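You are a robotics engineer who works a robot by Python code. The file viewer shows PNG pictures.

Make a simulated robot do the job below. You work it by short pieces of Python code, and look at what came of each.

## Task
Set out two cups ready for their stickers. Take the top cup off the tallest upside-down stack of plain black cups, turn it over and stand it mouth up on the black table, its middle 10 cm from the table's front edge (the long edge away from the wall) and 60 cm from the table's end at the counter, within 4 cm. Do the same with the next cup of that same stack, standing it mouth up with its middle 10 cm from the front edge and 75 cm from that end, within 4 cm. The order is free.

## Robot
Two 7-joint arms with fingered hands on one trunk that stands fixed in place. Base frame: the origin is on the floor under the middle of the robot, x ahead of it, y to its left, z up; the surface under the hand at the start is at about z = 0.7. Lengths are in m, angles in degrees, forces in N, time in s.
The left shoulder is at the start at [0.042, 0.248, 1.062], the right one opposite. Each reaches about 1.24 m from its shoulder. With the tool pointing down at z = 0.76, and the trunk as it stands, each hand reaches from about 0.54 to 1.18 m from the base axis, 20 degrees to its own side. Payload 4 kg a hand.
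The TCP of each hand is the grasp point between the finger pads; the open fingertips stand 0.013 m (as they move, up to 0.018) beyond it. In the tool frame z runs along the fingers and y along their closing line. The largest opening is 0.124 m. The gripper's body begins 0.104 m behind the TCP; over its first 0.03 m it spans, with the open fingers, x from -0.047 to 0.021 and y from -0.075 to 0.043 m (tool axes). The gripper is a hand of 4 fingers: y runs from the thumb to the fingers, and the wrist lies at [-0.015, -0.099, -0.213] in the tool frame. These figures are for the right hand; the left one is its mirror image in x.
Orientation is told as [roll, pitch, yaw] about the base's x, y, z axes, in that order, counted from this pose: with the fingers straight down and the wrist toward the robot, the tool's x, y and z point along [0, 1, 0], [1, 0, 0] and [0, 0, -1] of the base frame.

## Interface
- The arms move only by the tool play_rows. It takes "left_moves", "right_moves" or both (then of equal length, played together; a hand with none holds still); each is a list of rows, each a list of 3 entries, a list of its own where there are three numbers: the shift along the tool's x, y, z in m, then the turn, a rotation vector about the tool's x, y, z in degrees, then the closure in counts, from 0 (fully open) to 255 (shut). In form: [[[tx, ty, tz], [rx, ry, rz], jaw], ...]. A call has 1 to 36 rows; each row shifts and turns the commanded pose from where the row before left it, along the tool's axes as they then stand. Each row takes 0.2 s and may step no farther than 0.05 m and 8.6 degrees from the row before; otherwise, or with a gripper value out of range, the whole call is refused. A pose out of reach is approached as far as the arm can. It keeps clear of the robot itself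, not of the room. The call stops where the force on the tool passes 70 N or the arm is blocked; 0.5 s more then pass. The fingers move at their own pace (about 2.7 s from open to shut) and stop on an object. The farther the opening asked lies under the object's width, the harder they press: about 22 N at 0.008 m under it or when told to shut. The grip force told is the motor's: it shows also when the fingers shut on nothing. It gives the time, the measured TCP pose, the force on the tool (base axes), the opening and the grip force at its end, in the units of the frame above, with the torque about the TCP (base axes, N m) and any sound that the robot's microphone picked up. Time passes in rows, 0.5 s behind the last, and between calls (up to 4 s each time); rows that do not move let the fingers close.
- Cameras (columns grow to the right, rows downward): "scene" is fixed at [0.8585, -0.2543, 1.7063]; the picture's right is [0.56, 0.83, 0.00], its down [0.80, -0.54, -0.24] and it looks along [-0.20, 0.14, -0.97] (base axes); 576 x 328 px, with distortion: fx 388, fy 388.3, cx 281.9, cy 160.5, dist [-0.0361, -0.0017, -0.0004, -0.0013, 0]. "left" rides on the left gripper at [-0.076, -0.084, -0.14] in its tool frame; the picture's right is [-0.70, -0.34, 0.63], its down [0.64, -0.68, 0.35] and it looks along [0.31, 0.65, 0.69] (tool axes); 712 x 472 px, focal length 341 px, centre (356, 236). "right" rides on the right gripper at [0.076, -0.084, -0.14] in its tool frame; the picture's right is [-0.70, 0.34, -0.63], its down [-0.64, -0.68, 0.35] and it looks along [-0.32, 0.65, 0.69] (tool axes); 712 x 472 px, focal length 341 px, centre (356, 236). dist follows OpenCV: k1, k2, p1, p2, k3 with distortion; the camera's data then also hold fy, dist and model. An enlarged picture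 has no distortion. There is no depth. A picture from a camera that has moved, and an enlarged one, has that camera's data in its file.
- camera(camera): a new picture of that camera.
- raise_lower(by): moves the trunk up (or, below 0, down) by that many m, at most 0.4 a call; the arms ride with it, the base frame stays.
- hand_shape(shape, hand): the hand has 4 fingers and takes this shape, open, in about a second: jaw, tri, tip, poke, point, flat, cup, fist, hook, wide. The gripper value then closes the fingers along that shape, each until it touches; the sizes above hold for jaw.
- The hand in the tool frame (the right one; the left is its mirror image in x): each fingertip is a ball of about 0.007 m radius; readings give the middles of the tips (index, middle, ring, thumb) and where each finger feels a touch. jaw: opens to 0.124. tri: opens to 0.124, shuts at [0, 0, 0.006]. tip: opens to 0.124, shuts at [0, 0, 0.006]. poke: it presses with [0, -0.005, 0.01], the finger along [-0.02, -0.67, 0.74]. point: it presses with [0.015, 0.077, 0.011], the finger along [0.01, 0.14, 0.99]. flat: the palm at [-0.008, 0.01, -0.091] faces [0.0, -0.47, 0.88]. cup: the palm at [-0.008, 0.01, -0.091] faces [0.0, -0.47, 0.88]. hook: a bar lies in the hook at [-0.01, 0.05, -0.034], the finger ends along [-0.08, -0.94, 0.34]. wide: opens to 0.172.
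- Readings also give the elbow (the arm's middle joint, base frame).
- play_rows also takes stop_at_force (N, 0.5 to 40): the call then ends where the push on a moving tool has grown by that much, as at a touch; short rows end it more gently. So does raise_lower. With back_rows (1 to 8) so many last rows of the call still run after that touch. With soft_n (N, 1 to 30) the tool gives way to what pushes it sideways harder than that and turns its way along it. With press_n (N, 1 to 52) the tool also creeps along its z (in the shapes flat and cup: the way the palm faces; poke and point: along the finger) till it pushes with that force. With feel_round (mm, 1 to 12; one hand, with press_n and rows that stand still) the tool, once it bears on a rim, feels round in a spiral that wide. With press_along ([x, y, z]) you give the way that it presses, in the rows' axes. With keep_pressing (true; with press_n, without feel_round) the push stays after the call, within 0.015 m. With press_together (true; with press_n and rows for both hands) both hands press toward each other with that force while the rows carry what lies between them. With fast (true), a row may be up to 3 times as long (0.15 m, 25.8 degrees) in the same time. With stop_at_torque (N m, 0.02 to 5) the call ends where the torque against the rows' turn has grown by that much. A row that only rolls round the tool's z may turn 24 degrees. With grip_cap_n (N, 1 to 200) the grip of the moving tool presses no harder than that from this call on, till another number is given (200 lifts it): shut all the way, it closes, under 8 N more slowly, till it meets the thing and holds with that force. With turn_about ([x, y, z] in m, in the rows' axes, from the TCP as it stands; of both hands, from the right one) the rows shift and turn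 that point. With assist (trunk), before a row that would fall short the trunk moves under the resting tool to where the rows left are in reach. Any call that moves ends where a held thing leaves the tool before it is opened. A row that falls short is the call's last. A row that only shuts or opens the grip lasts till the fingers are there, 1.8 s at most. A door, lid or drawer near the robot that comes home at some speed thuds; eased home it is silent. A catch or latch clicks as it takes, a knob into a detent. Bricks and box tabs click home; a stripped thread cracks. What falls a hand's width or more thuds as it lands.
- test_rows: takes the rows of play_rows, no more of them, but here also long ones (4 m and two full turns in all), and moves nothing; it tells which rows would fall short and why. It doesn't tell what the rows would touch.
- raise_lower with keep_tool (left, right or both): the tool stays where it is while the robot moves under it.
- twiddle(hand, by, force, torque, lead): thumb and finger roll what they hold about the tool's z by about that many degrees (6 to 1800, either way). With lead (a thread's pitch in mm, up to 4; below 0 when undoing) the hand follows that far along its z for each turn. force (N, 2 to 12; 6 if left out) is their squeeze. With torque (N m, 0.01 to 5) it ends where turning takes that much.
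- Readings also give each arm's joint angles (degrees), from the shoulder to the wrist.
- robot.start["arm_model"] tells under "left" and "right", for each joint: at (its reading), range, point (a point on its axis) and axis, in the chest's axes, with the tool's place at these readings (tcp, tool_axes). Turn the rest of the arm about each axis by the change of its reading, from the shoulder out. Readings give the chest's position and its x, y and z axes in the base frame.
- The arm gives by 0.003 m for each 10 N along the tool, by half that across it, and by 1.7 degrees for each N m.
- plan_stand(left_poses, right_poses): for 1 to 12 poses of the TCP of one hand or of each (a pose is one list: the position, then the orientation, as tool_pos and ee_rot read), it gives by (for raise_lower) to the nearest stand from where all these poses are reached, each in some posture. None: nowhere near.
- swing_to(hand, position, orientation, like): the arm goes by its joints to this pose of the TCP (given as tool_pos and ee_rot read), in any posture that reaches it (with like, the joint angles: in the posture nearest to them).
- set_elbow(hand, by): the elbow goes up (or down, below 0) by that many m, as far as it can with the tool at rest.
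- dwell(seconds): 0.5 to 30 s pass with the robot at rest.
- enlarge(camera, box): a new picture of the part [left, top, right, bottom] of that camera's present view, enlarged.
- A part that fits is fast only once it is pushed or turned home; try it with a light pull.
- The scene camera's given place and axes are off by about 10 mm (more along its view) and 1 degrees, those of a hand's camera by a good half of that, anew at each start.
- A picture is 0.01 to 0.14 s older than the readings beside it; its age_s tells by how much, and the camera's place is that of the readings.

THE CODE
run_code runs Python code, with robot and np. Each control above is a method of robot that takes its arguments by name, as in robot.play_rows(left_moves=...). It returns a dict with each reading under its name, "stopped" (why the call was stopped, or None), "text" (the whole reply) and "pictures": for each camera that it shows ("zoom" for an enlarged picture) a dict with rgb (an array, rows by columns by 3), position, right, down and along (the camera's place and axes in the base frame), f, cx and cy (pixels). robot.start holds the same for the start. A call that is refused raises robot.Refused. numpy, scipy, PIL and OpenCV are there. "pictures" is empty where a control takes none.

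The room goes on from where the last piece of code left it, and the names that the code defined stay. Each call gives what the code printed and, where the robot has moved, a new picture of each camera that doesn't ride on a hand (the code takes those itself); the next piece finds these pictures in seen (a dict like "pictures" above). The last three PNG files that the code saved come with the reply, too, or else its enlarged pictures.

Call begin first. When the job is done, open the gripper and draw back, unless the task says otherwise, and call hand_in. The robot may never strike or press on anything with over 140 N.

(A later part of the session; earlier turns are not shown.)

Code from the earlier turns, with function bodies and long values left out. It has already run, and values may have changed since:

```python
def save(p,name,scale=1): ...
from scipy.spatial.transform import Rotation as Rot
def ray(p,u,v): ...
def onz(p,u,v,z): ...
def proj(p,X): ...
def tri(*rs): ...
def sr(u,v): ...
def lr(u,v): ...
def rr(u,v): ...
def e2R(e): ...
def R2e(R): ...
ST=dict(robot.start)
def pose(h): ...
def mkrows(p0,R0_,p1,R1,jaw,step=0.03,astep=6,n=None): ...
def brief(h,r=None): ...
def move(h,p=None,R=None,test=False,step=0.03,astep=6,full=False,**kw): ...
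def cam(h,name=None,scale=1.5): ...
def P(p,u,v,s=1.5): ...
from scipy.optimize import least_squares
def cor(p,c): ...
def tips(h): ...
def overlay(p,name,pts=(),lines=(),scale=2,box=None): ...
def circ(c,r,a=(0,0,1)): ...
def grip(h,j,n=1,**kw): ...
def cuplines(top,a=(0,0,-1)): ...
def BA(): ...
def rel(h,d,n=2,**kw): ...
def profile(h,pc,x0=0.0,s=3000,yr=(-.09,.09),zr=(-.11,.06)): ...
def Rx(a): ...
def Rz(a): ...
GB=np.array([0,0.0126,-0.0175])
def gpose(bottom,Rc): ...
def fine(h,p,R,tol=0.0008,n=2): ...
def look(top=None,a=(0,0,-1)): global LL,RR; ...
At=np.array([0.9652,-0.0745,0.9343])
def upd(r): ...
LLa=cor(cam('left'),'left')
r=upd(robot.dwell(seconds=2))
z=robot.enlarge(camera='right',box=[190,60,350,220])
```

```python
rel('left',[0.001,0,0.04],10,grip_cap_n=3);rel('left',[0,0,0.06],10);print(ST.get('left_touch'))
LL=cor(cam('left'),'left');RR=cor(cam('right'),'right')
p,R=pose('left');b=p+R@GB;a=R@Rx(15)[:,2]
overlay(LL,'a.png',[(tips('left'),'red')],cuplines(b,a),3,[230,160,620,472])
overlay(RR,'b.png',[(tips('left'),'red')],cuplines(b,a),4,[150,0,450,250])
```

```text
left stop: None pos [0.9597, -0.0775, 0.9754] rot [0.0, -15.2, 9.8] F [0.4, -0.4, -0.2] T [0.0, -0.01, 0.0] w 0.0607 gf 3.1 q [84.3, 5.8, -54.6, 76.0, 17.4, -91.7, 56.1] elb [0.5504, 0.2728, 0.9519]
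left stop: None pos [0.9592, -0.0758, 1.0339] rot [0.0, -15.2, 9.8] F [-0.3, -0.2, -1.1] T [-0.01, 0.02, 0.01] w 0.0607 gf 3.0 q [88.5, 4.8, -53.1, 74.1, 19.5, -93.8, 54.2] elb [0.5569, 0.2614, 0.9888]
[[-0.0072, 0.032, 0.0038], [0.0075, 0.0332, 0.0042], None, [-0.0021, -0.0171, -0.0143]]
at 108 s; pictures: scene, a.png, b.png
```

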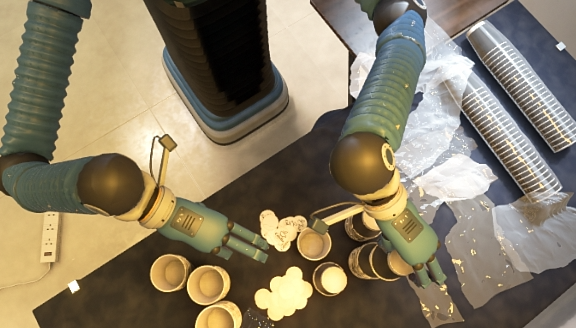

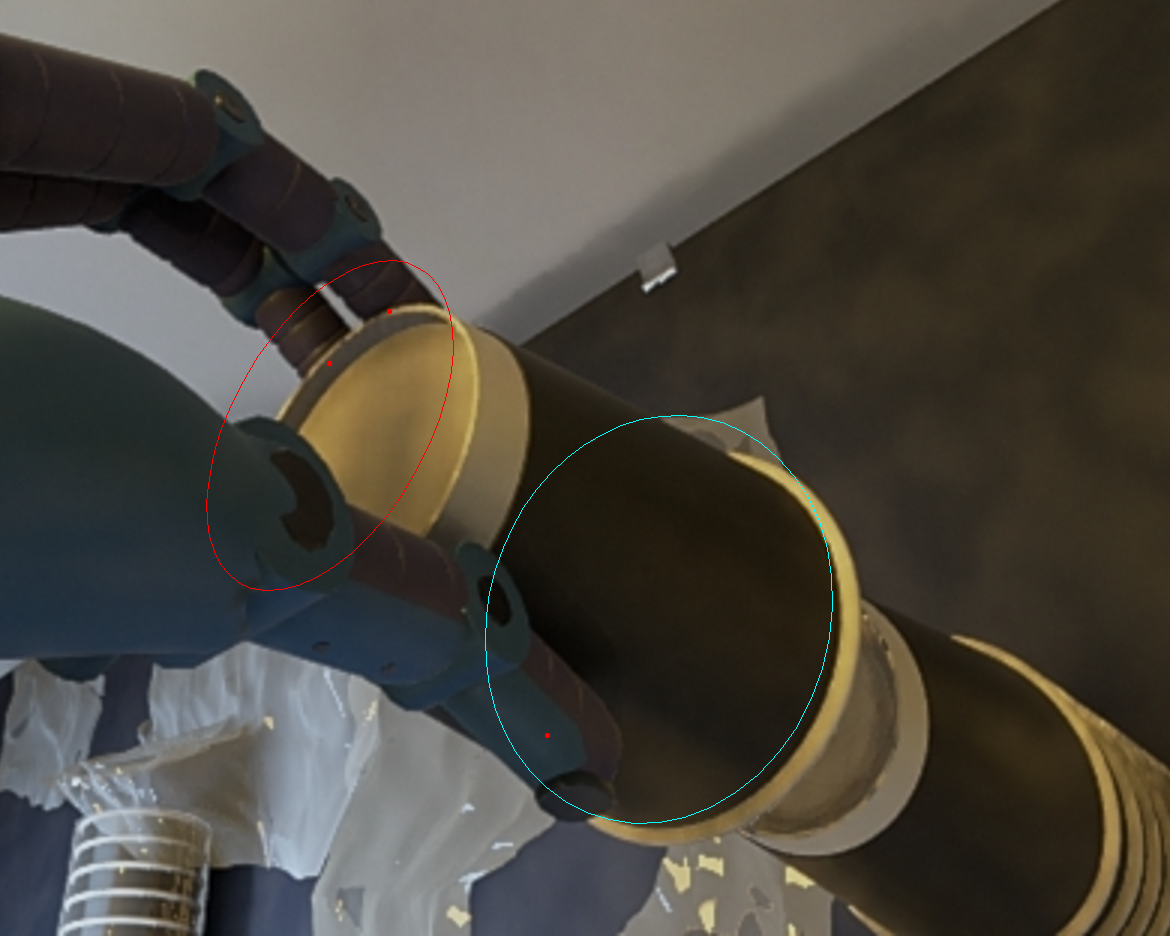

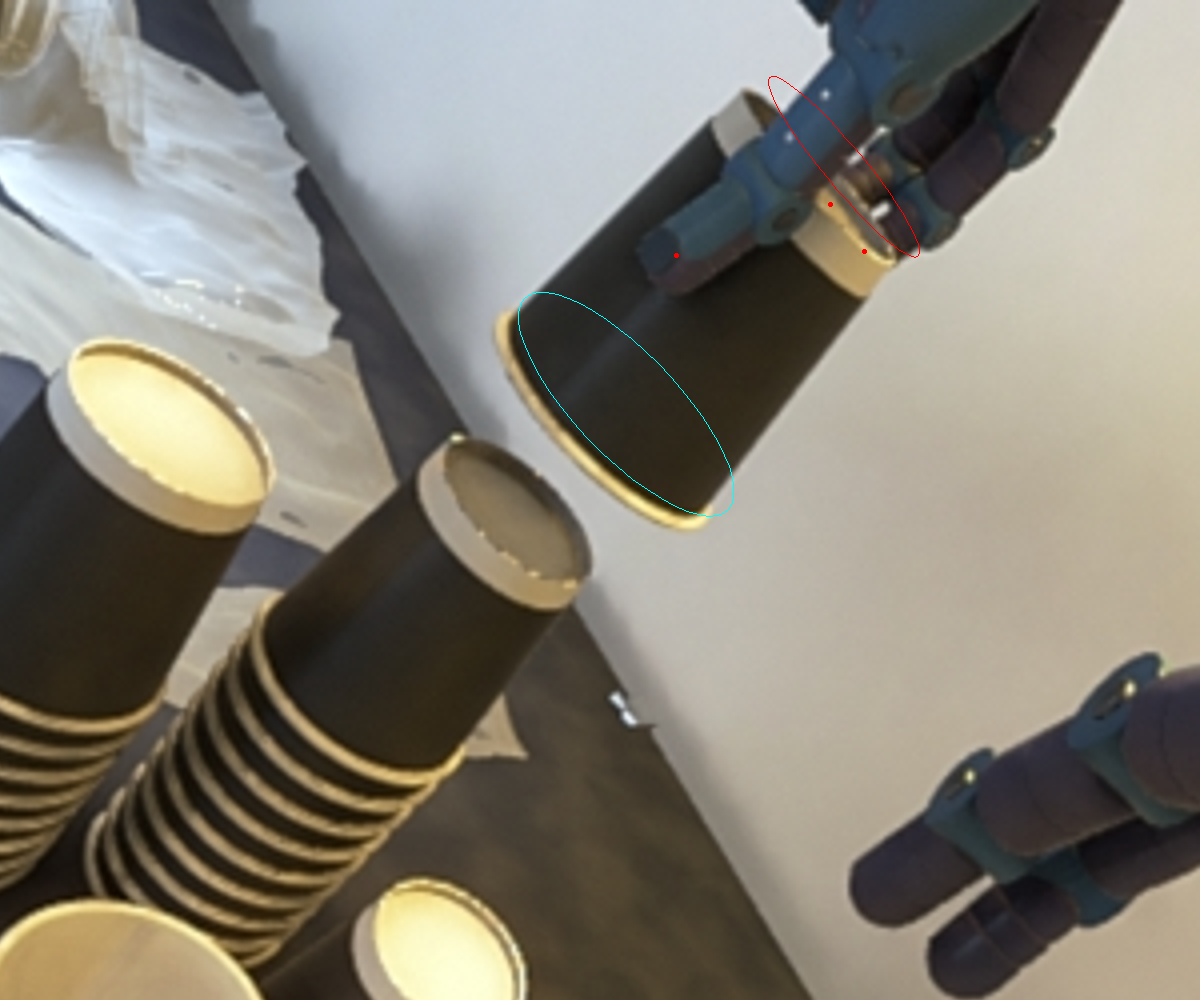

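```python
RcL=e2R([-90,20,0]);RcR=e2R([90,-20,0])
HB=np.array([0.77,0.0,1.02])   # cup's base centre at handover
pL,RL=gpose(HB,RcL)
TB=np.array([0,0.0134,-0.020])
def tpose(rim,Rc):
    Rt=Rc@Rx(-17);return np.array(rim)-Rt@TB,Rt
pR,RR_=tpose(HB+[0,-0.089,0],RcR)
print(pL,R2e(RL),pR,R2e(RR_))
move('left',[0.88,-0.03,1.07],step=0.015)
move('left',pL,RL,test=True)
p0,R0_=pose('left');Rm=R0_@Rot.from_rotvec(Rot.from_matrix(R0_.T@RL).as_rotvec()*.5).as_matrix()
move('left',(p0+pL)/2+[0,0,0.01],Rm,step=0.015,astep=4);print(ST.get('left_touch'))
cam('left','l.png')
```

```text
[ 0.7628 -0.0202  1.0226] [-84.6185  19.291   15.9153] [ 0.7635 -0.066   1.0176] [ 96.0742 -19.0914 -18.0224]
left stop: None pos [0.8804, -0.0301, 1.0691] rot [-0.1, -15.3, 9.7] F [-0.3, -0.3, 0.7] T [-0.02, 0.0, 0.0] w 0.0607 gf 3.5 q [91.4, 14.0, -57.1, 89.7, 28.2, -101.6, 60.3] elb [0.5523, 0.3461, 1.0149]
every row is in reach
left fingertips at the last pose, as now bent (base frame): [[0.8, -0.015, 1.019], [0.795, -0.015, 1.002], [0.728, 0.048, 1.011], [0.729, -0.036, 1.036]]
left stop: None pos [0.8208, -0.0249, 1.0567] rot [-42.5, 0.7, 19.8] F [0.1, 0.5, -0.7] T [-0.02, -0.01, 0.02] w 0.0607 gf 2.6 q [73.0, 17.8, -36.5, 105.5, 36.0, -92.4, 85.9] elb [0.5068, 0.3869, 0.8684]
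[[-0.0071, 0.0319, 0.004], [0.0071, 0.0328, 0.0036], None, [-0.0016, -0.017, -0.0133]]
at 112 s; pictures: scene, l.png
```

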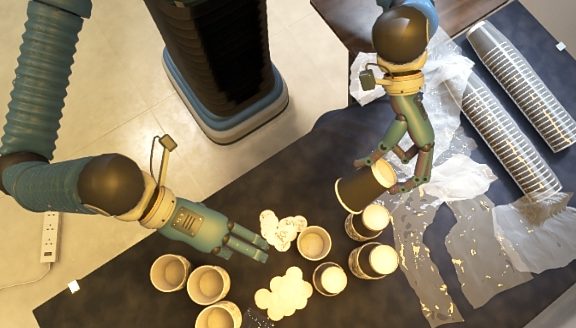

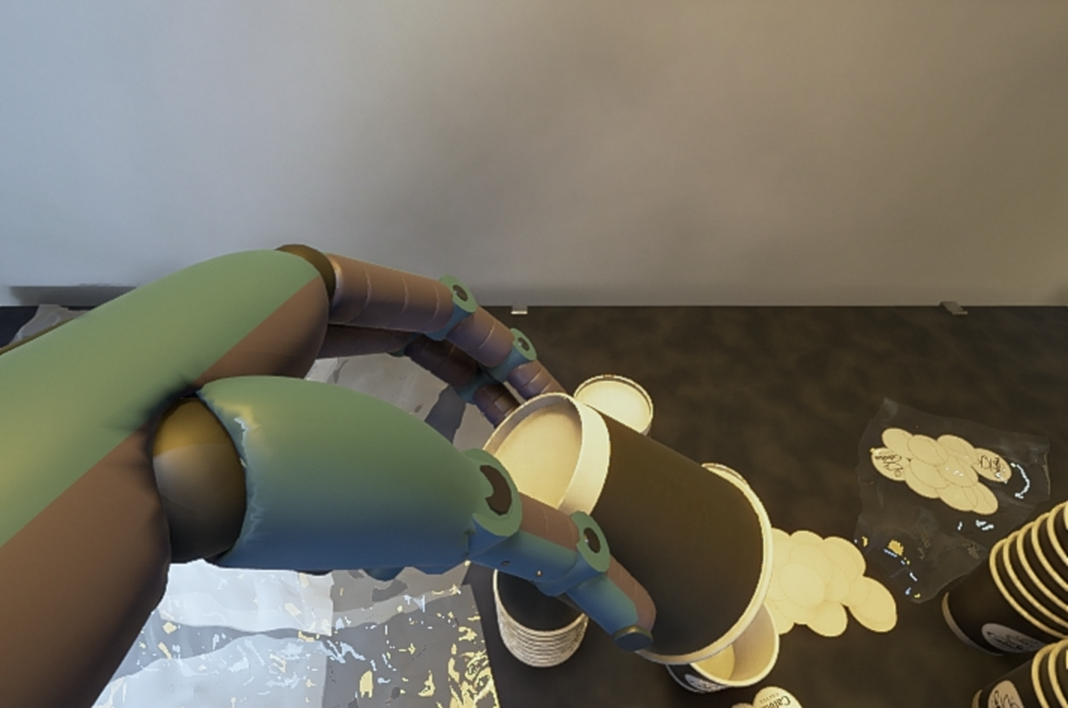

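```python
upd(robot.set_elbow(hand='left',by=0.10));brief('left')
HB=np.array([0.77,0.0,1.05]);pL,RL=gpose(HB,RcL)
for k in(1/3,1/2,1):
    p0,R0_=pose('left');Rm=R0_@Rot.from_rotvec(Rot.from_matrix(R0_.T@RL).as_rotvec()*k).as_matrix()
    move('left',p0+(pL-p0)*k,Rm,step=0.015,astep=4)
    if ST['left_elbow'][2]<0.88: upd(robot.set_elbow(hand='left',by=0.06));brief('left')
print(ST.get('left_touch'))
cam('left','l.png');cam('right','r.png')
```

```text
left stop: None pos [0.8208, -0.0257, 1.056] rot [-42.7, 0.9, 19.7] F [-0.4, -0.1, -0.4] T [0.02, 0.02, -0.02] w 0.0607 gf 3.3 q [84.6, 28.6, -54.1, 105.3, 46.8, -81.2, 98.1] elb [0.5026, 0.4727, 0.9667]
left stop: None pos [0.801, -0.0235, 1.0565] rot [-56.3, 7.5, 19.7] F [-0.8, -1.0, -0.1] T [0.01, -0.01, 0.03] w 0.0607 gf 3.3 q [77.6, 30.7, -48.6, 110.0, 47.1, -74.1, 107.2] elb [0.4788, 0.4907, 0.916]
left stop: None pos [0.7819, -0.0209, 1.0551] rot [-70.2, 13.2, 18.7] F [0.3, -0.1, -0.1] T [0.02, 0.01, 0.0] w 0.0607 gf 3.4 q [69.4, 31.4, -43.0, 114.6, 44.6, -67.0, 116.2] elb [0.4513, 0.4977, 0.8605]
left stop: None pos [0.7824, -0.0207, 1.0537] rot [-70.1, 13.2, 18.9] F [0.2, 0.4, 0.6] T [0.04, 0.01, 0.01] w 0.0607 gf 2.8 q [76.2, 36.6, -52.5, 114.5, 46.4, -61.0, 122.6] elb [0.4522, 0.5351, 0.9149]
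left stop: None pos [0.7636, -0.021, 1.0544] rot [-84.6, 19.5, 15.6] F [-0.5, 0.1, -0.5] T [-0.03, 0.0, 0.01] w 0.0607 gf 3.3 q [67.8, 36.6, -47.3, 118.3, 41.8, -53.6, 133.4] elb [0.4272, 0.5369, 0.858]
left stop: None pos [0.7635, -0.0209, 1.0541] rot [-84.6, 19.5, 15.6] F [0.1, 0.4, -0.2] T [0.0, 0.02, 0.03] w 0.0607 gf 3.5 q [75.3, 41.2, -57.1, 118.2, 41.1, -48.4, 141.1] elb [0.4249, 0.5686, 0.9127]
[[-0.0072, 0.0317, 0.0048], [0.0076, 0.0331, 0.0046], None, [-0.0019, -0.0168, -0.0132]]
at 120 s; pictures: scene, l.png, r.png
```

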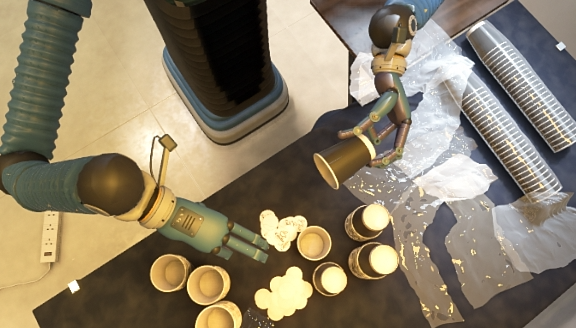

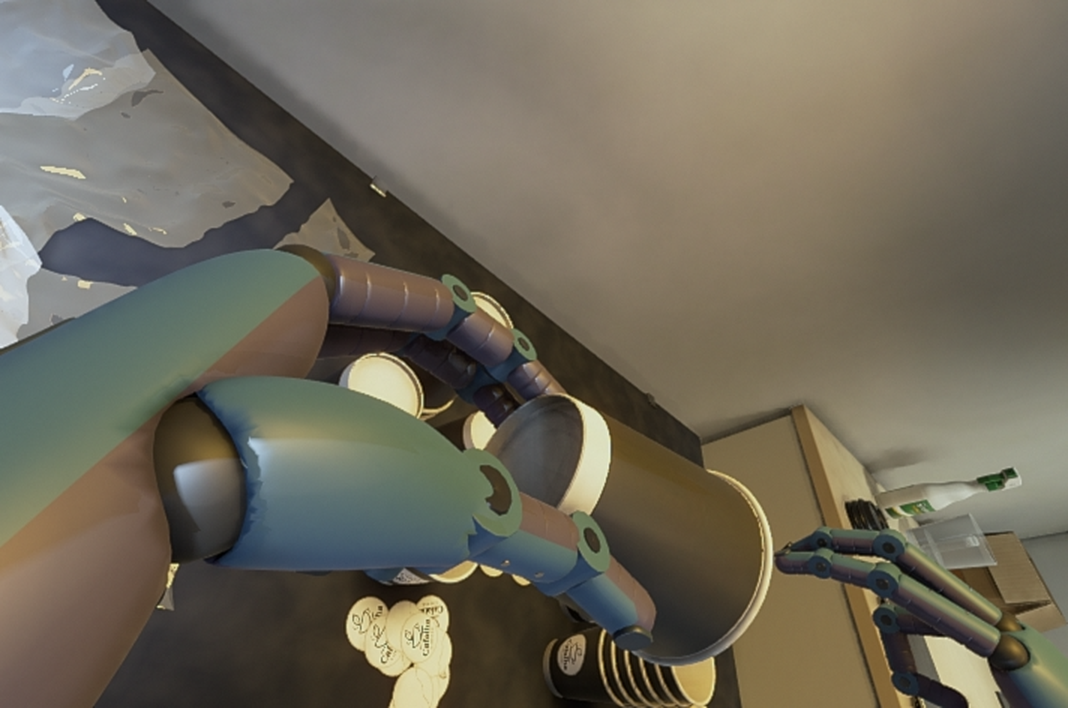

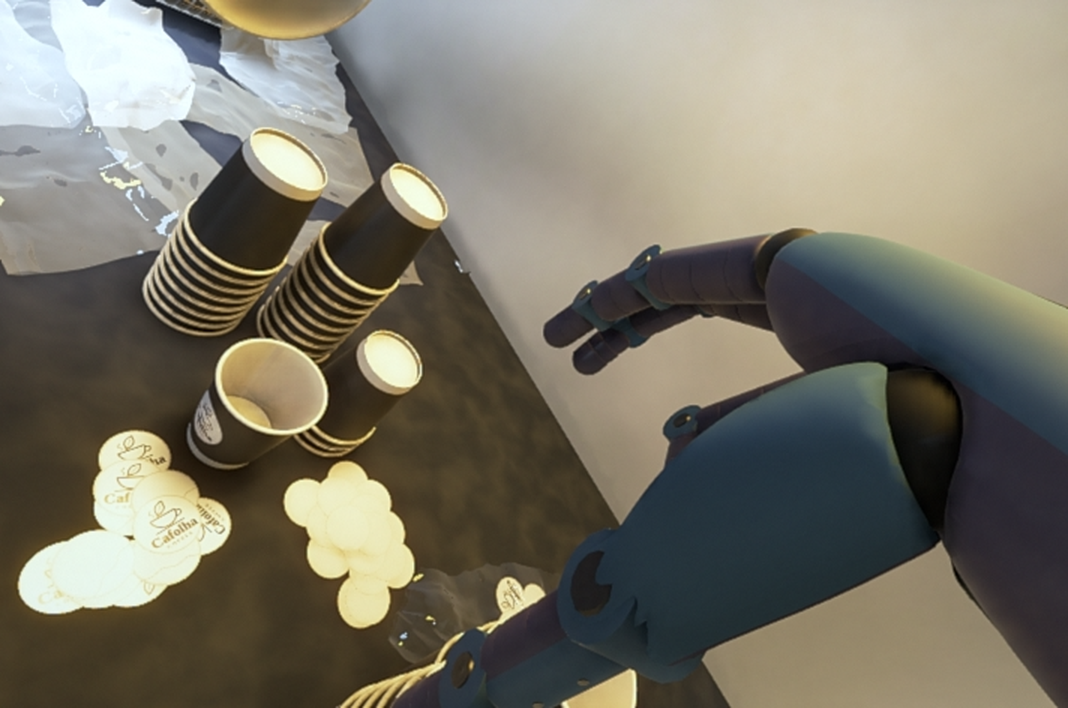

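```python
rim0=HB+[0,-0.094,0]
pR,RR_=tpose(rim0+[0,-0.11,0],RcR)
move('right',pR,RR_,test=True)
for k in(1/3,1/2,1):
    p0,R0_=pose('right');Rm=R0_@Rot.from_rotvec(Rot.from_matrix(R0_.T@RR_).as_rotvec()*k).as_matrix()
    move('right',p0+(pR-p0)*k,Rm,step=0.02,astep=5)
LL=cor(cam('left'),'left');RR=cor(cam('right'),'right');SS=cor(cam('scene'),'scene')
p,R=pose('left');b=p+R@GB;a=R@Rx(15)[:,2];b=b+a*0.005
overlay(LL,'a.png',[(tips('right'),'red')],cuplines(b,a),3,[260,200,680,472])
overlay(RR,'b.png',[(tips('left'),'red')],cuplines(b,a),2)
```

```text
every row is in reach
right fingertips at the last pose, as now bent (base frame): [[0.823, -0.198, 1.08], [0.83, -0.198, 1.063], [0.744, -0.243, 1.017], [0.701, -0.161, 1.027]]
right stop: None pos [0.7624, -0.2605, 1.0282] rot [30.6, -24.8, 15.8] F [-0.1, 0.5, 0.4] T [0.03, 0.03, -0.02] w 0.1236 gf 0.0 q [53.9, 43.7, -13.7, 112.1, 72.4, -68.0, 26.2] elb [0.3374, -0.6003, 0.8165]
right stop: None pos [0.7615, -0.22, 1.039] rot [64.3, -26.5, -2.3] F [0.4, -0.5, 0.2] T [0.01, 0.0, 0.02] w 0.1236 gf 0.1 q [42.5, 33.5, -4.5, 114.3, 72.2, -53.8, 39.3] elb [0.3138, -0.5338, 0.7213]
right stop: None pos [0.763, -0.1819, 1.0475] rot [95.6, -19.3, -17.8] F [-0.2, 0.5, 0.2] T [-0.02, -0.02, 0.01] w 0.1236 gf 0.1 q [34.8, 18.7, 0.1, 116.3, 66.4, -40.0, 52.4] elb [0.2925, -0.4176, 0.6362]
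at 126 s; pictures: scene, a.png, b.png
```

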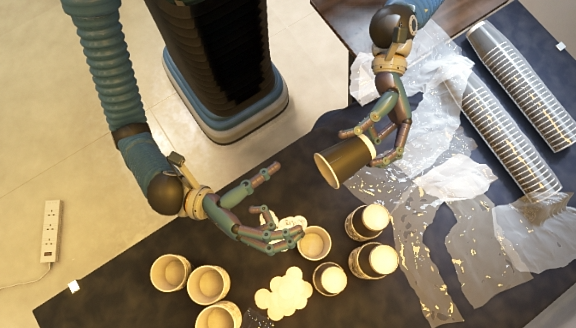

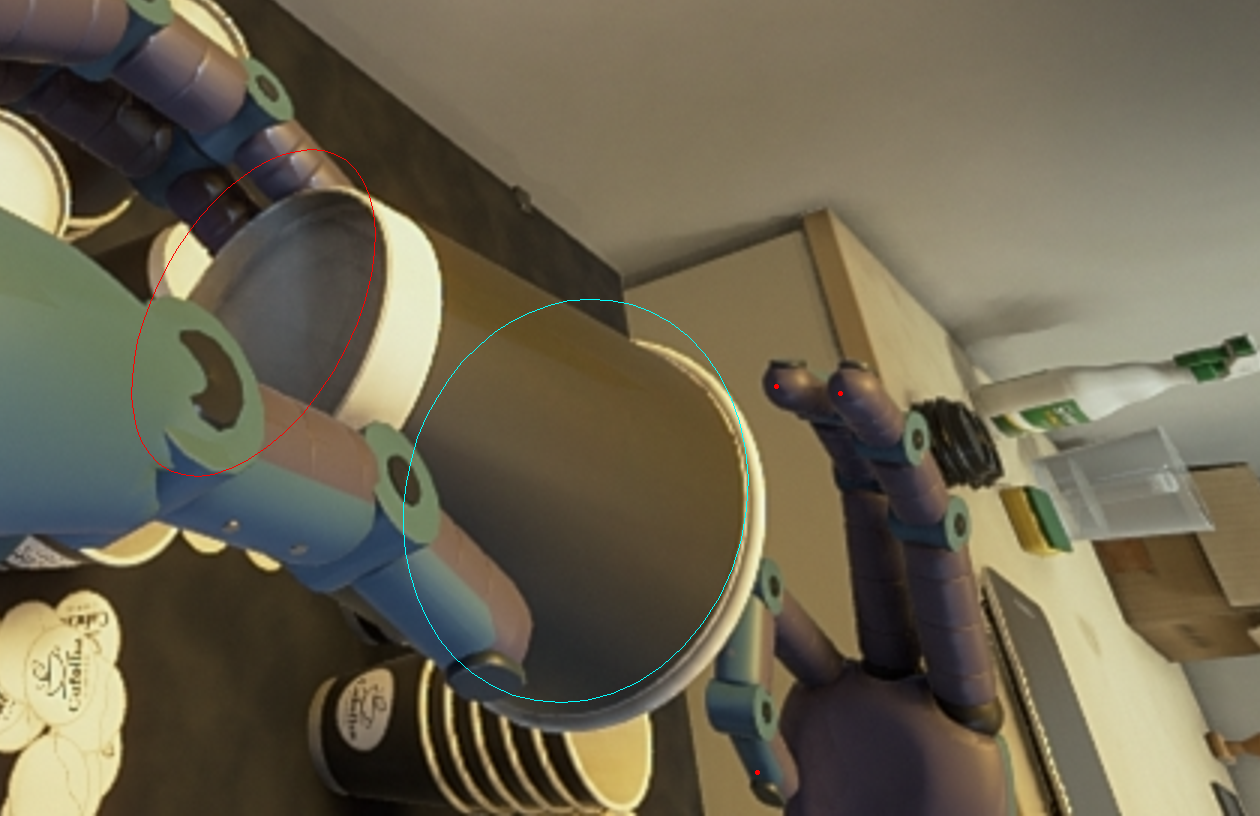

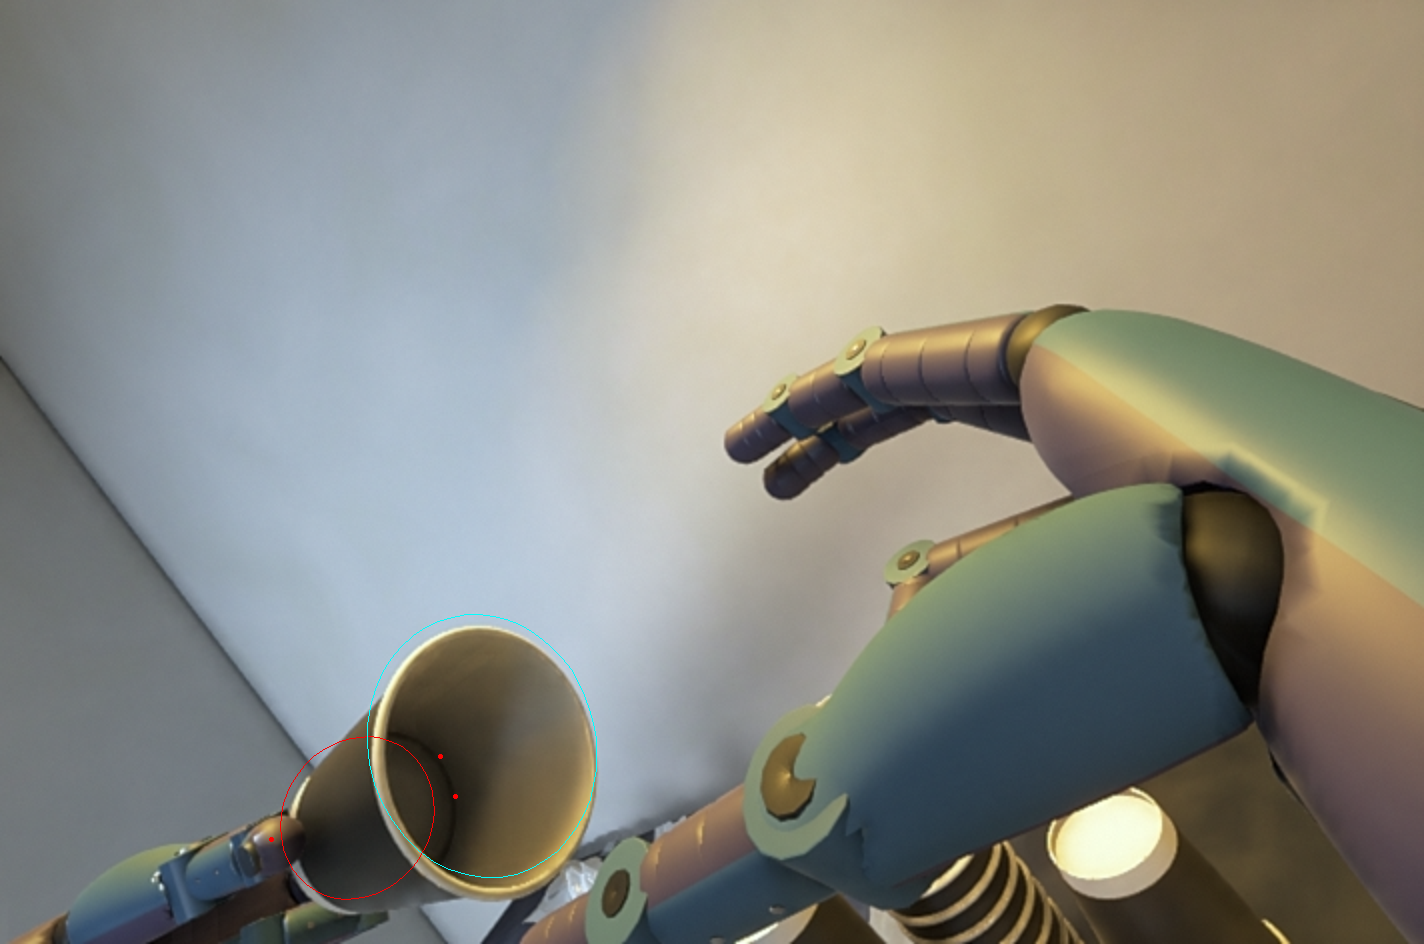

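```python
def fitcup(obs,b0,Rc,oval=True):
    t=np.linspace(0,2*np.pi,241)
    def model(x):
        R=Rc@Rot.from_rotvec([x[3],x[4],0]).as_matrix();b=b0+x[:3];o={}
        for k,(s,r,e) in dict(bot=(0,.028,x[5]),rim=(.088,.040,x[6])).items():
            o[k]=b+np.c_[(r+e*.7)*np.cos(t),(r-e)*np.sin(t),np.full(t.size,s)]@R.T
        return b,R,o
    def res(x):
        b,R,o=model(x);r=[]
        for pc,k,pts in obs:
            q=proj(pc,o[k]);A_=q[:-1];D=q[1:]-A_
            for u in pts:
                w=np.clip(((u-A_)*D).sum(1)/(D*D).sum(1),0,1);e=u-(A_+w[:,None]*D);i=np.argmin((e*e).sum(1))
                r.append((D[i,0]*e[i,1]-D[i,1]*e[i,0])/np.linalg.norm(D[i]))
        return np.r_[r,x[5]/0.002,x[6]/0.002,x[:3]/0.02,x[3:5]/0.2]
    s=least_squares(res,np.zeros(7),x_scale=[.01]*3+[.1]*2+[.01]*2)
    b,R,o=model(s.x);print('rms',np.sqrt(np.mean(s.fun**2)),'base',b,'axis',R[:,2],'rim',b+R[:,2]*.088,'oval',s.x[5:])
    return b,R,o
def px(pts,s,o=(0,0)): return (np.array(pts,float)+.5)/s-.5+np.array(o)
obs=[(RR,'rim',px([(370,745),(480,626),(597,770),(500,900),(400,660),(550,660),(570,862),(420,862)],2)),
(RR,'bot',px([(291,808),(308,778),(305,895),(345,912)],2)),
(LL,'rim',px([(640,340),(700,365),(750,430),(766,510),(745,610),(690,688),(600,729),(520,718)],3,(260,200))),
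(LL,'bot',px([(200,285),(260,210),(330,187),(378,215),(385,280),(365,360),(335,415)],3,(260,200)))]
b,Rc,o=fitcup(obs,b,R@Rx(15))
print('in left tool',R.T@(b-p),R.T@Rc[:,2])
ls=[(o['bot'],'red'),(o['rim'],'cyan')]
overlay(LL,'a.png',[],ls,3,[260,200,680,472]);overlay(RR,'b.png',[],ls,4,[100,280,340,472]);overlay(SS,'c.png',[],ls,6,[280,100,430,220])
```

```text
rms 1.733335605284028 base [ 0.7666 -0.0103  1.0479] axis [-0.0221 -0.9996  0.0166] rim [ 0.7647 -0.0983  1.0494] oval [0.0014 0.0021]
in left tool [ 0.004   0.0072 -0.0082] [-0.0069 -0.2805  0.9598]
at 126 s; pictures: a.png, b.png, c.png
```

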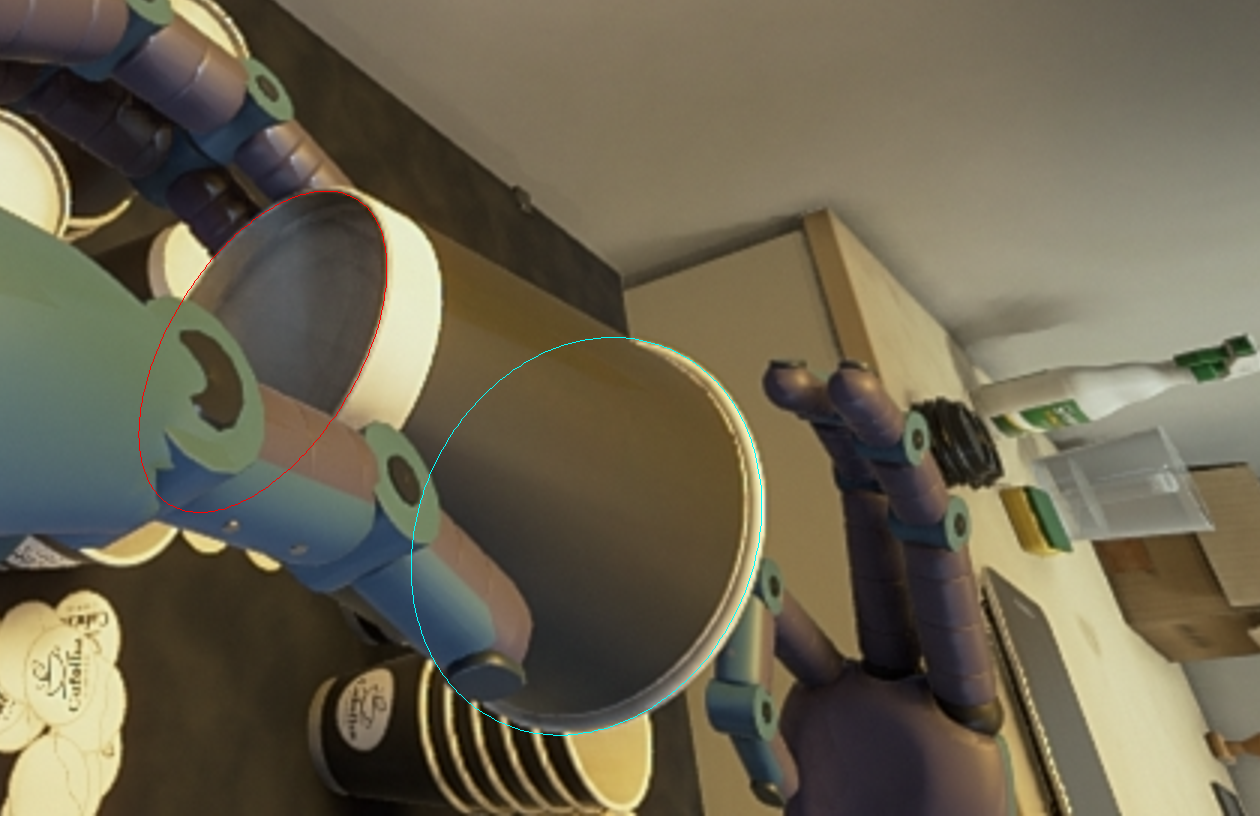

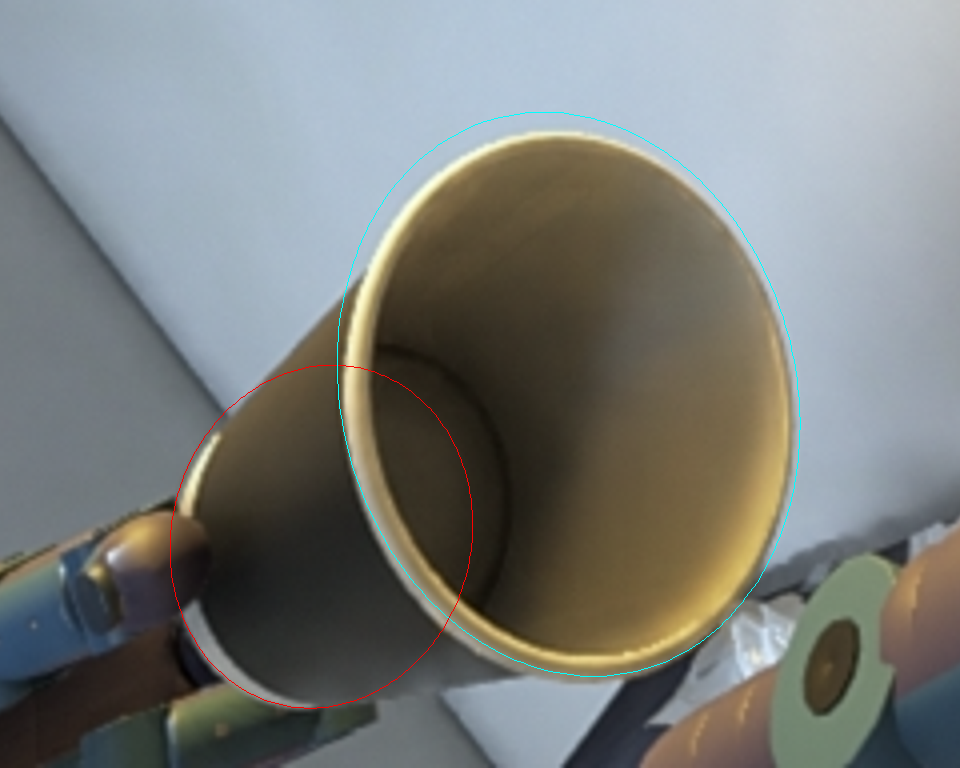

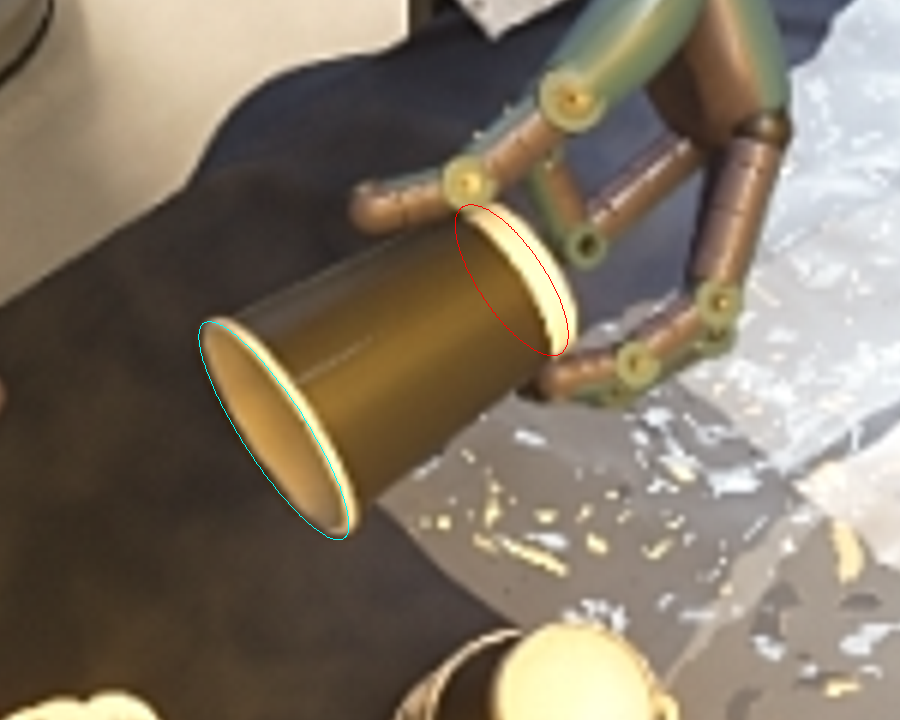

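```python
DIM=np.array([.027,.0385,.088])
def fitcup(obs,b0,Rc,free=1.0):
    t=np.linspace(0,2*np.pi,241)
    def model(x):
        R=Rc@Rot.from_rotvec([x[3],x[4],0]).as_matrix();b=b0+x[:3];o={};d=DIM+x[7:10]
        for k,(s,r,e) in dict(bot=(0,d[0],x[5]),rim=(d[2],d[1],x[6])).items():
            o[k]=b+np.c_[(r+e*.7)*np.cos(t),(r-e)*np.sin(t),np.full(t.size,s)]@R.T
        return b,R,o
    def res(x):
        b,R,o=model(x);r=[]
        for pc,k,pts in obs:
            q=proj(pc,o[k]);A_=q[:-1];D=q[1:]-A_
            for u in pts:
                w=np.clip(((u-A_)*D).sum(1)/(D*D).sum(1),0,1);e=u-(A_+w[:,None]*D);i=np.argmin((e*e).sum(1))
                r.append((D[i,0]*e[i,1]-D[i,1]*e[i,0])/np.linalg.norm(D[i]))
        return np.r_[r,x[5]/0.002,x[6]/0.002,x[:3]/0.02,x[3:5]/0.2,x[7:10]/(0.002*free)]
    s=least_squares(res,np.zeros(10),x_scale=[.01]*3+[.1]*2+[.01]*5)
    b,R,o=model(s.x);d=DIM+s.x[7:10];rim=b+R[:,2]*d[2]
    print('rms',np.sqrt(np.mean(s.fun**2)),'base',b,'axis',R[:,2],'rim',rim,'oval',s.x[5:7],'dim',d)
    return b,R,o,rim
obs.append((SS,'rim',px([(203,330),(218,316),(290,375),(358,510),(343,538),(255,445)],6,(280,100))))
b,Rc,o,rim=fitcup(obs,b,Rc)
print('in left tool',R.T@(b-p),R.T@Rc[:,2])
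ls=[(o['bot'],'red'),(o['rim'],'cyan')]
overlay(LL,'a.png',[],ls,2,[260,200,680,472]);overlay(RR,'b.png',[],ls,3,[100,280,340,472]);overlay(SS,'c.png',[(tips('left'),'red'),(tips('right'),'red')],ls,5,[220,100,430,260])
```

```text
rms 1.592882197494725 base [ 0.7667 -0.0103  1.0479] axis [-0.0264 -0.9994  0.0203] rim [ 0.7644 -0.0982  1.0497] oval [0.0013 0.0021] dim [0.028  0.0396 0.088 ]
in left tool [ 0.0039  0.0073 -0.0082] [-0.009  -0.2856  0.9583]
at 126 s; pictures: a.png, b.png, c.png
```

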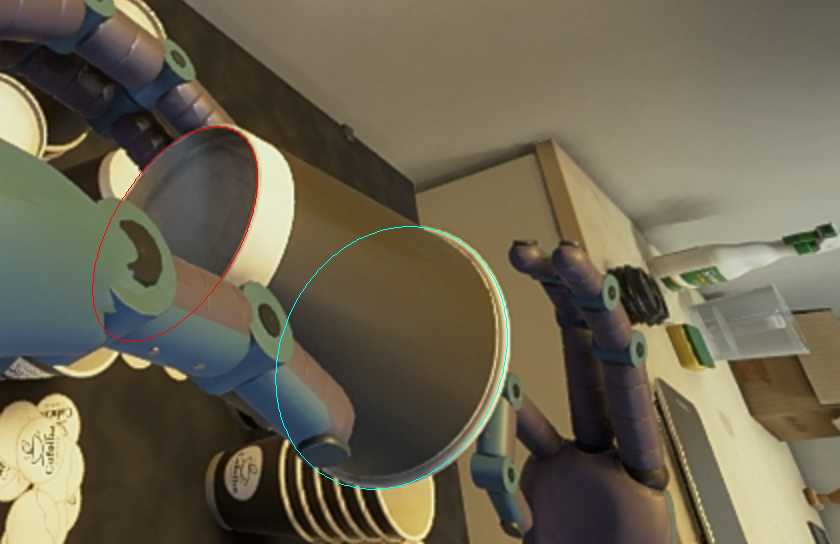

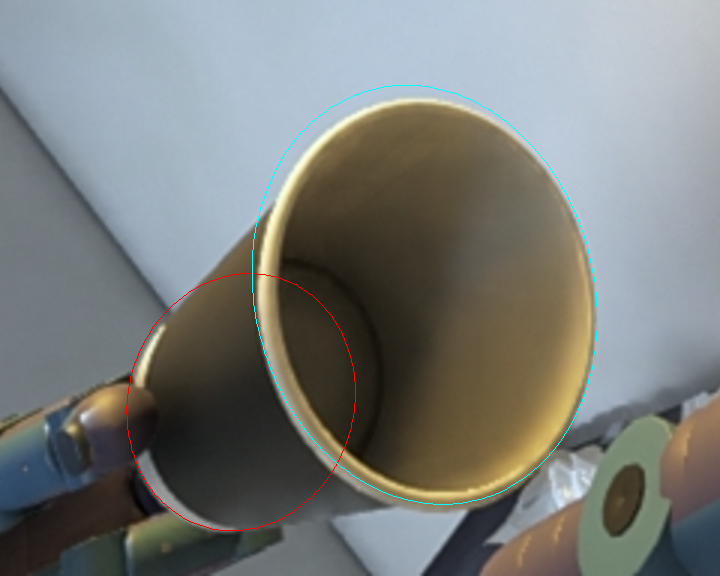

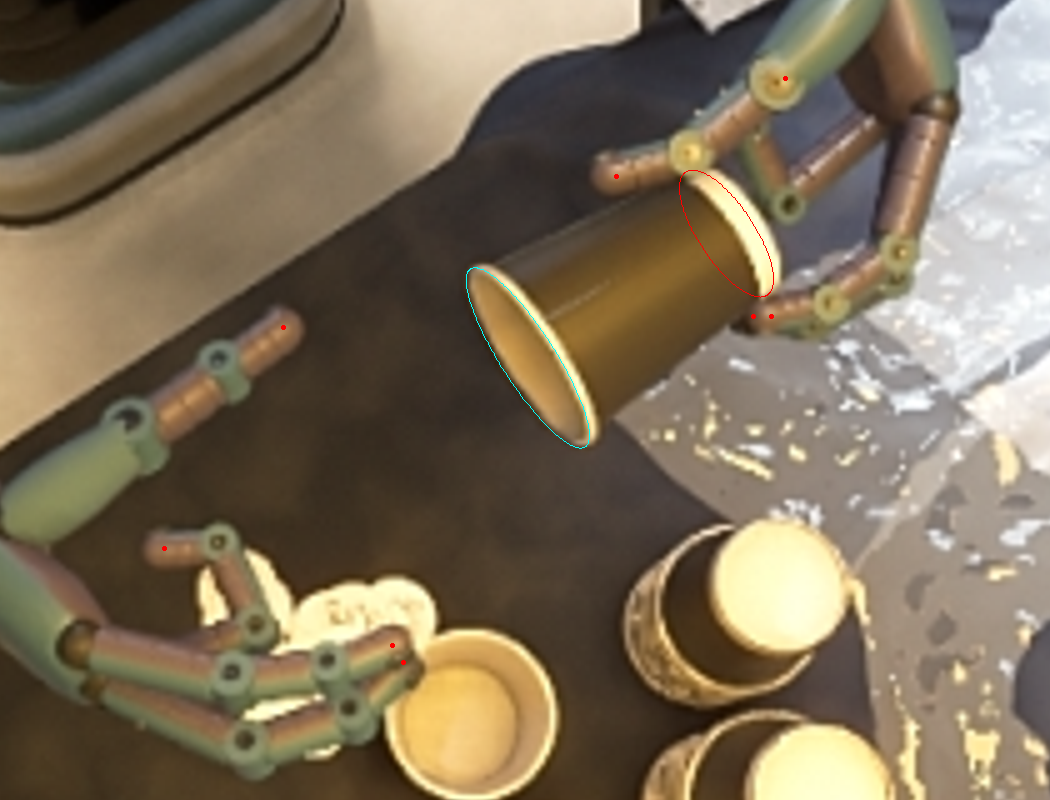

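```python
def align(Rref,z):
    z=np.array(z)/np.linalg.norm(z);v=np.cross(Rref[:,2],z);return Rot.from_rotvec(v/max(np.linalg.norm(v),1e-9)*np.arcsin(np.linalg.norm(v))).as_matrix()@Rref
ax=Rc[:,2];rim=np.array([0.7645,-0.097,1.049])
RcT=align(RcR,-ax)
pR,RR_=tpose(rim+ax*0.05,RcT);move('right',pR,RR_,step=0.015)
pR,RR_=tpose(rim,RcT);move('right',pR,RR_,step=0.008,stop_at_force=3);fine('right',pR,RR_)
grip('right',55,grip_cap_n=2.5);brief('right');brief('left');print(ST.get('right_touch'),ST.get('left_touch'))
def look3(ls=()):
    global LL,RR,SS
    LL=cor(cam('left'),'left');RR=cor(cam('right'),'right');SS=cor(robot.enlarge(camera='scene',box=[270,110,420,215])['pictures']['zoom'],'scene')
    T=[(tips('left'),'red'),(tips('right'),'lime')]
    overlay(LL,'a.png',T,ls,2.5,[260,200,680,472]);overlay(RR,'b.png',T,ls,2.5,[100,170,520,472]);overlay(SS,'c.png',T,ls,2)
look3(ls)
```

```text
right stop: None pos [0.759, -0.1225, 1.046] rot [94.9, -19.1, -19.3] F [0.1, -0.2, 0.0] T [0.01, -0.02, 0.01] w 0.1236 gf 0.0 q [34.9, 13.2, -3.1, 119.1, 54.3, -41.2, 57.9] elb [0.2964, -0.3673, 0.6235]
right stop: None pos [0.758, -0.0748, 1.0467] rot [95.3, -19.6, -19.3] F [0.6, 0.8, 0.2] T [0.02, -0.02, -0.02] w 0.1236 gf 0.1 q [36.1, 13.1, -8.9, 119.4, 46.9, -37.8, 63.8] elb [0.304, -0.359, 0.6265]
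err [0.0015 0.0005 0.002 ]
right stop: None pos [0.7599, -0.0734, 1.0482] rot [95.0, -19.6, -18.8] F [0.0, -0.5, -0.1] T [0.02, -0.03, 0.03] w 0.0984 gf 0.0 q [36.4, 13.2, -9.2, 119.0, 47.5, -37.8, 63.6] elb [0.3111, -0.3624, 0.6286]
left stop: None pos [0.7638, -0.0185, 1.052] rot [-84.7, 19.5, 15.7] F [-0.3, -0.2, 1.1] T [-0.02, -0.01, 0.02] w 0.0607 gf 3.0 q [75.3, 41.1, -57.0, 118.2, 41.2, -48.4, 141.0] elb [0.4268, 0.5674, 0.9133]
None [[-0.0071, 0.032, 0.0038], [0.0077, 0.0331, 0.0038], None, [-0.0015, -0.0179, -0.0137]]
at 133 s; pictures: scene, a.png, b.png, c.png
```

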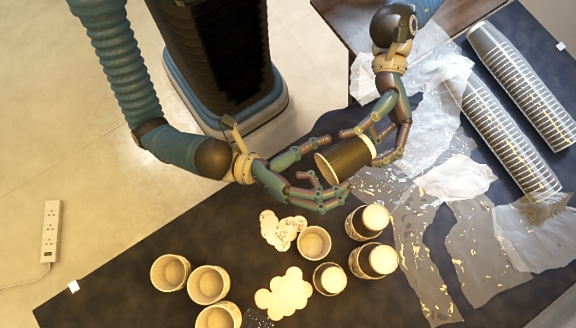

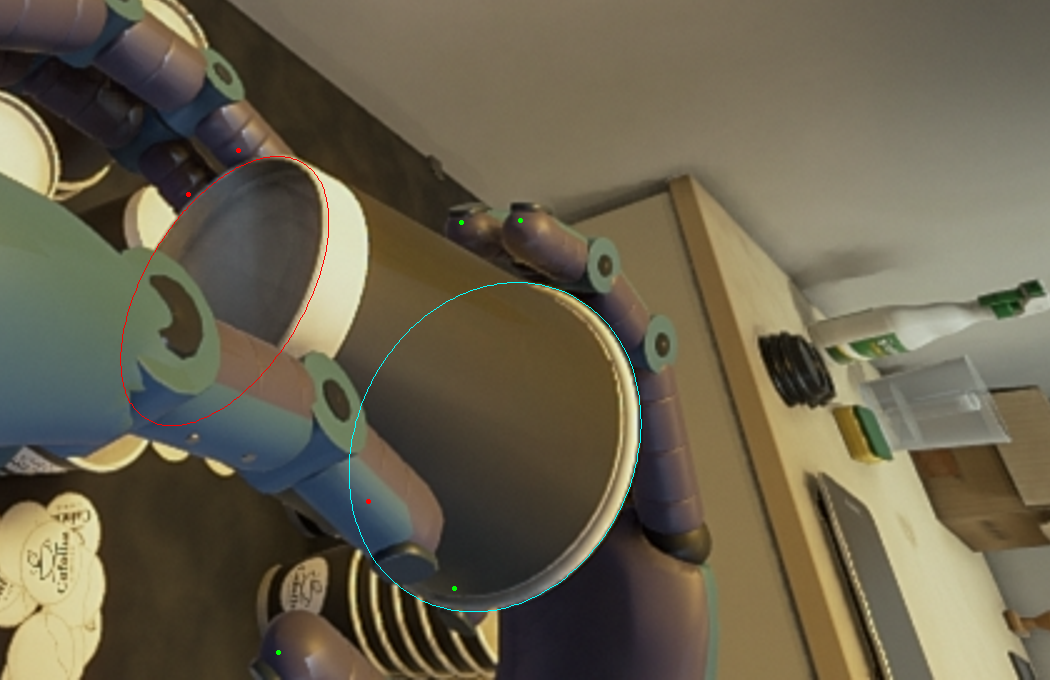

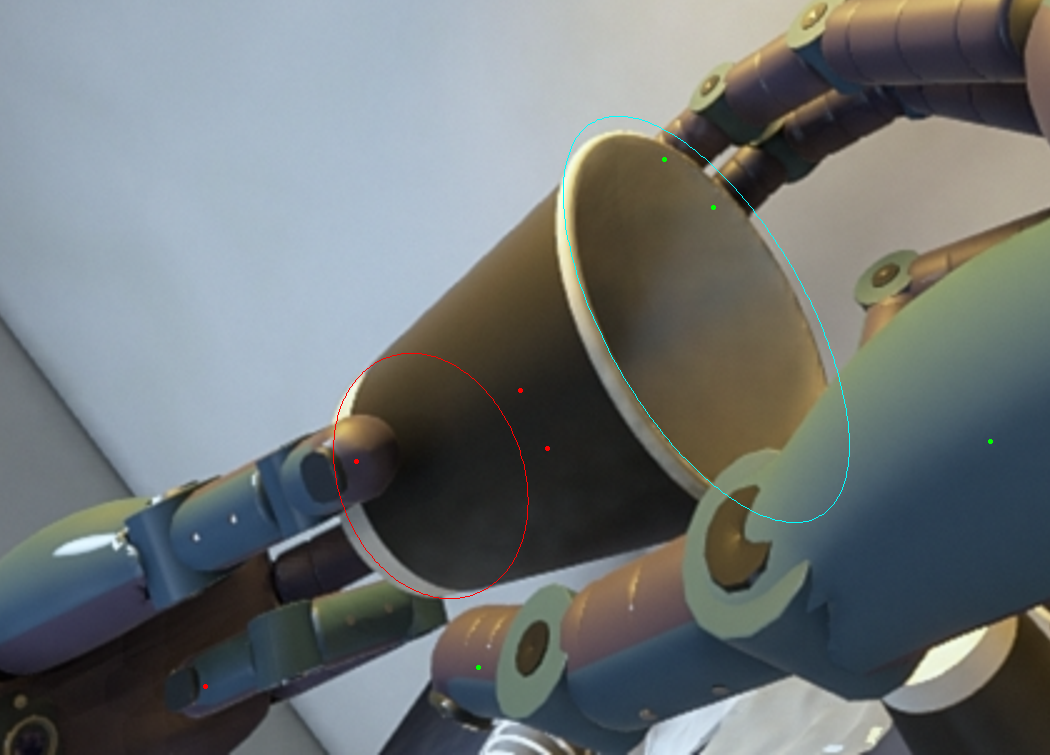

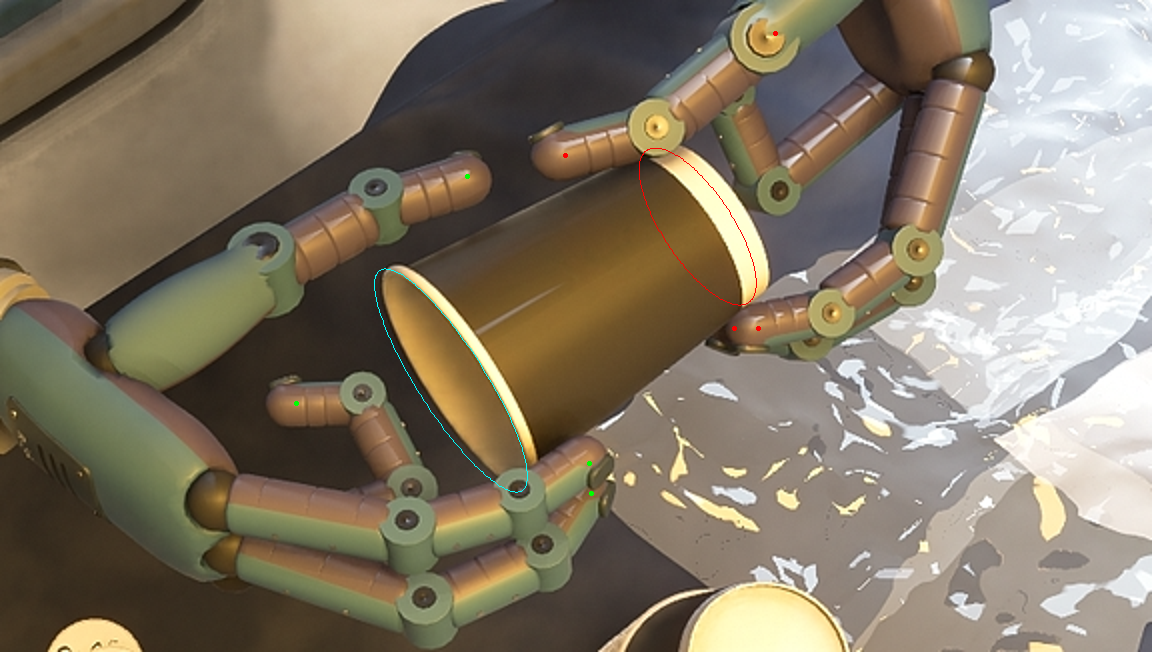

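```python
obs=[(RR,'rim',px([(556,235),(575,160),(622,130),(680,152),(750,215),(800,305),(826,375),(700,497),(630,420),(575,320)],2.5,(100,170))),
(RR,'bot',px([(336,415),(362,375),(342,520),(380,572),(440,596)],2.5,(100,170))),
(LL,'rim',px([(533,283),(590,310),(627,360),(638,425),(620,510),(570,577),(500,608),(435,600)],2.5,(260,200))),
(LL,'bot',px([(165,240),(215,178),(275,155),(315,180),(322,235),(305,300),(280,345)],2.5,(260,200))),
(SS,'rim',px([(381,280),(397,265),(460,320),(520,410),(537,460),(420,385)],2)),
(SS,'bot',px([(680,147),(730,185),(770,260),(760,300)],2))]
b,Rc,o,rim=fitcup(obs,b,Rc)
p,R=pose('right');print('rim in right tool',R.T@(rim-p),R.T@-Rc[:,2],'want',TB,Rx(17)[:,2])
p,R=pose('left');print('base in left tool',R.T@(b-p),R.T@Rc[:,2])
```

```text
rms 1.7110797536358233 base [ 0.7666 -0.0079  1.0489] axis [-0.0212 -0.9997  0.011 ] rim [ 0.7647 -0.0956  1.0499] oval [0.001  0.0006] dim [0.0276 0.0394 0.0877]
rim in right tool [-0.0006  0.0116 -0.0196] [ 0.0075 -0.2883  0.9575] want [ 0.      0.0134 -0.02  ] [ 0.     -0.2924  0.9563]
base in left tool [ 0.0019  0.0062 -0.0093] [-0.002  -0.2779  0.9606]
at 133 s; pictures: none, as the robot has not moved
```

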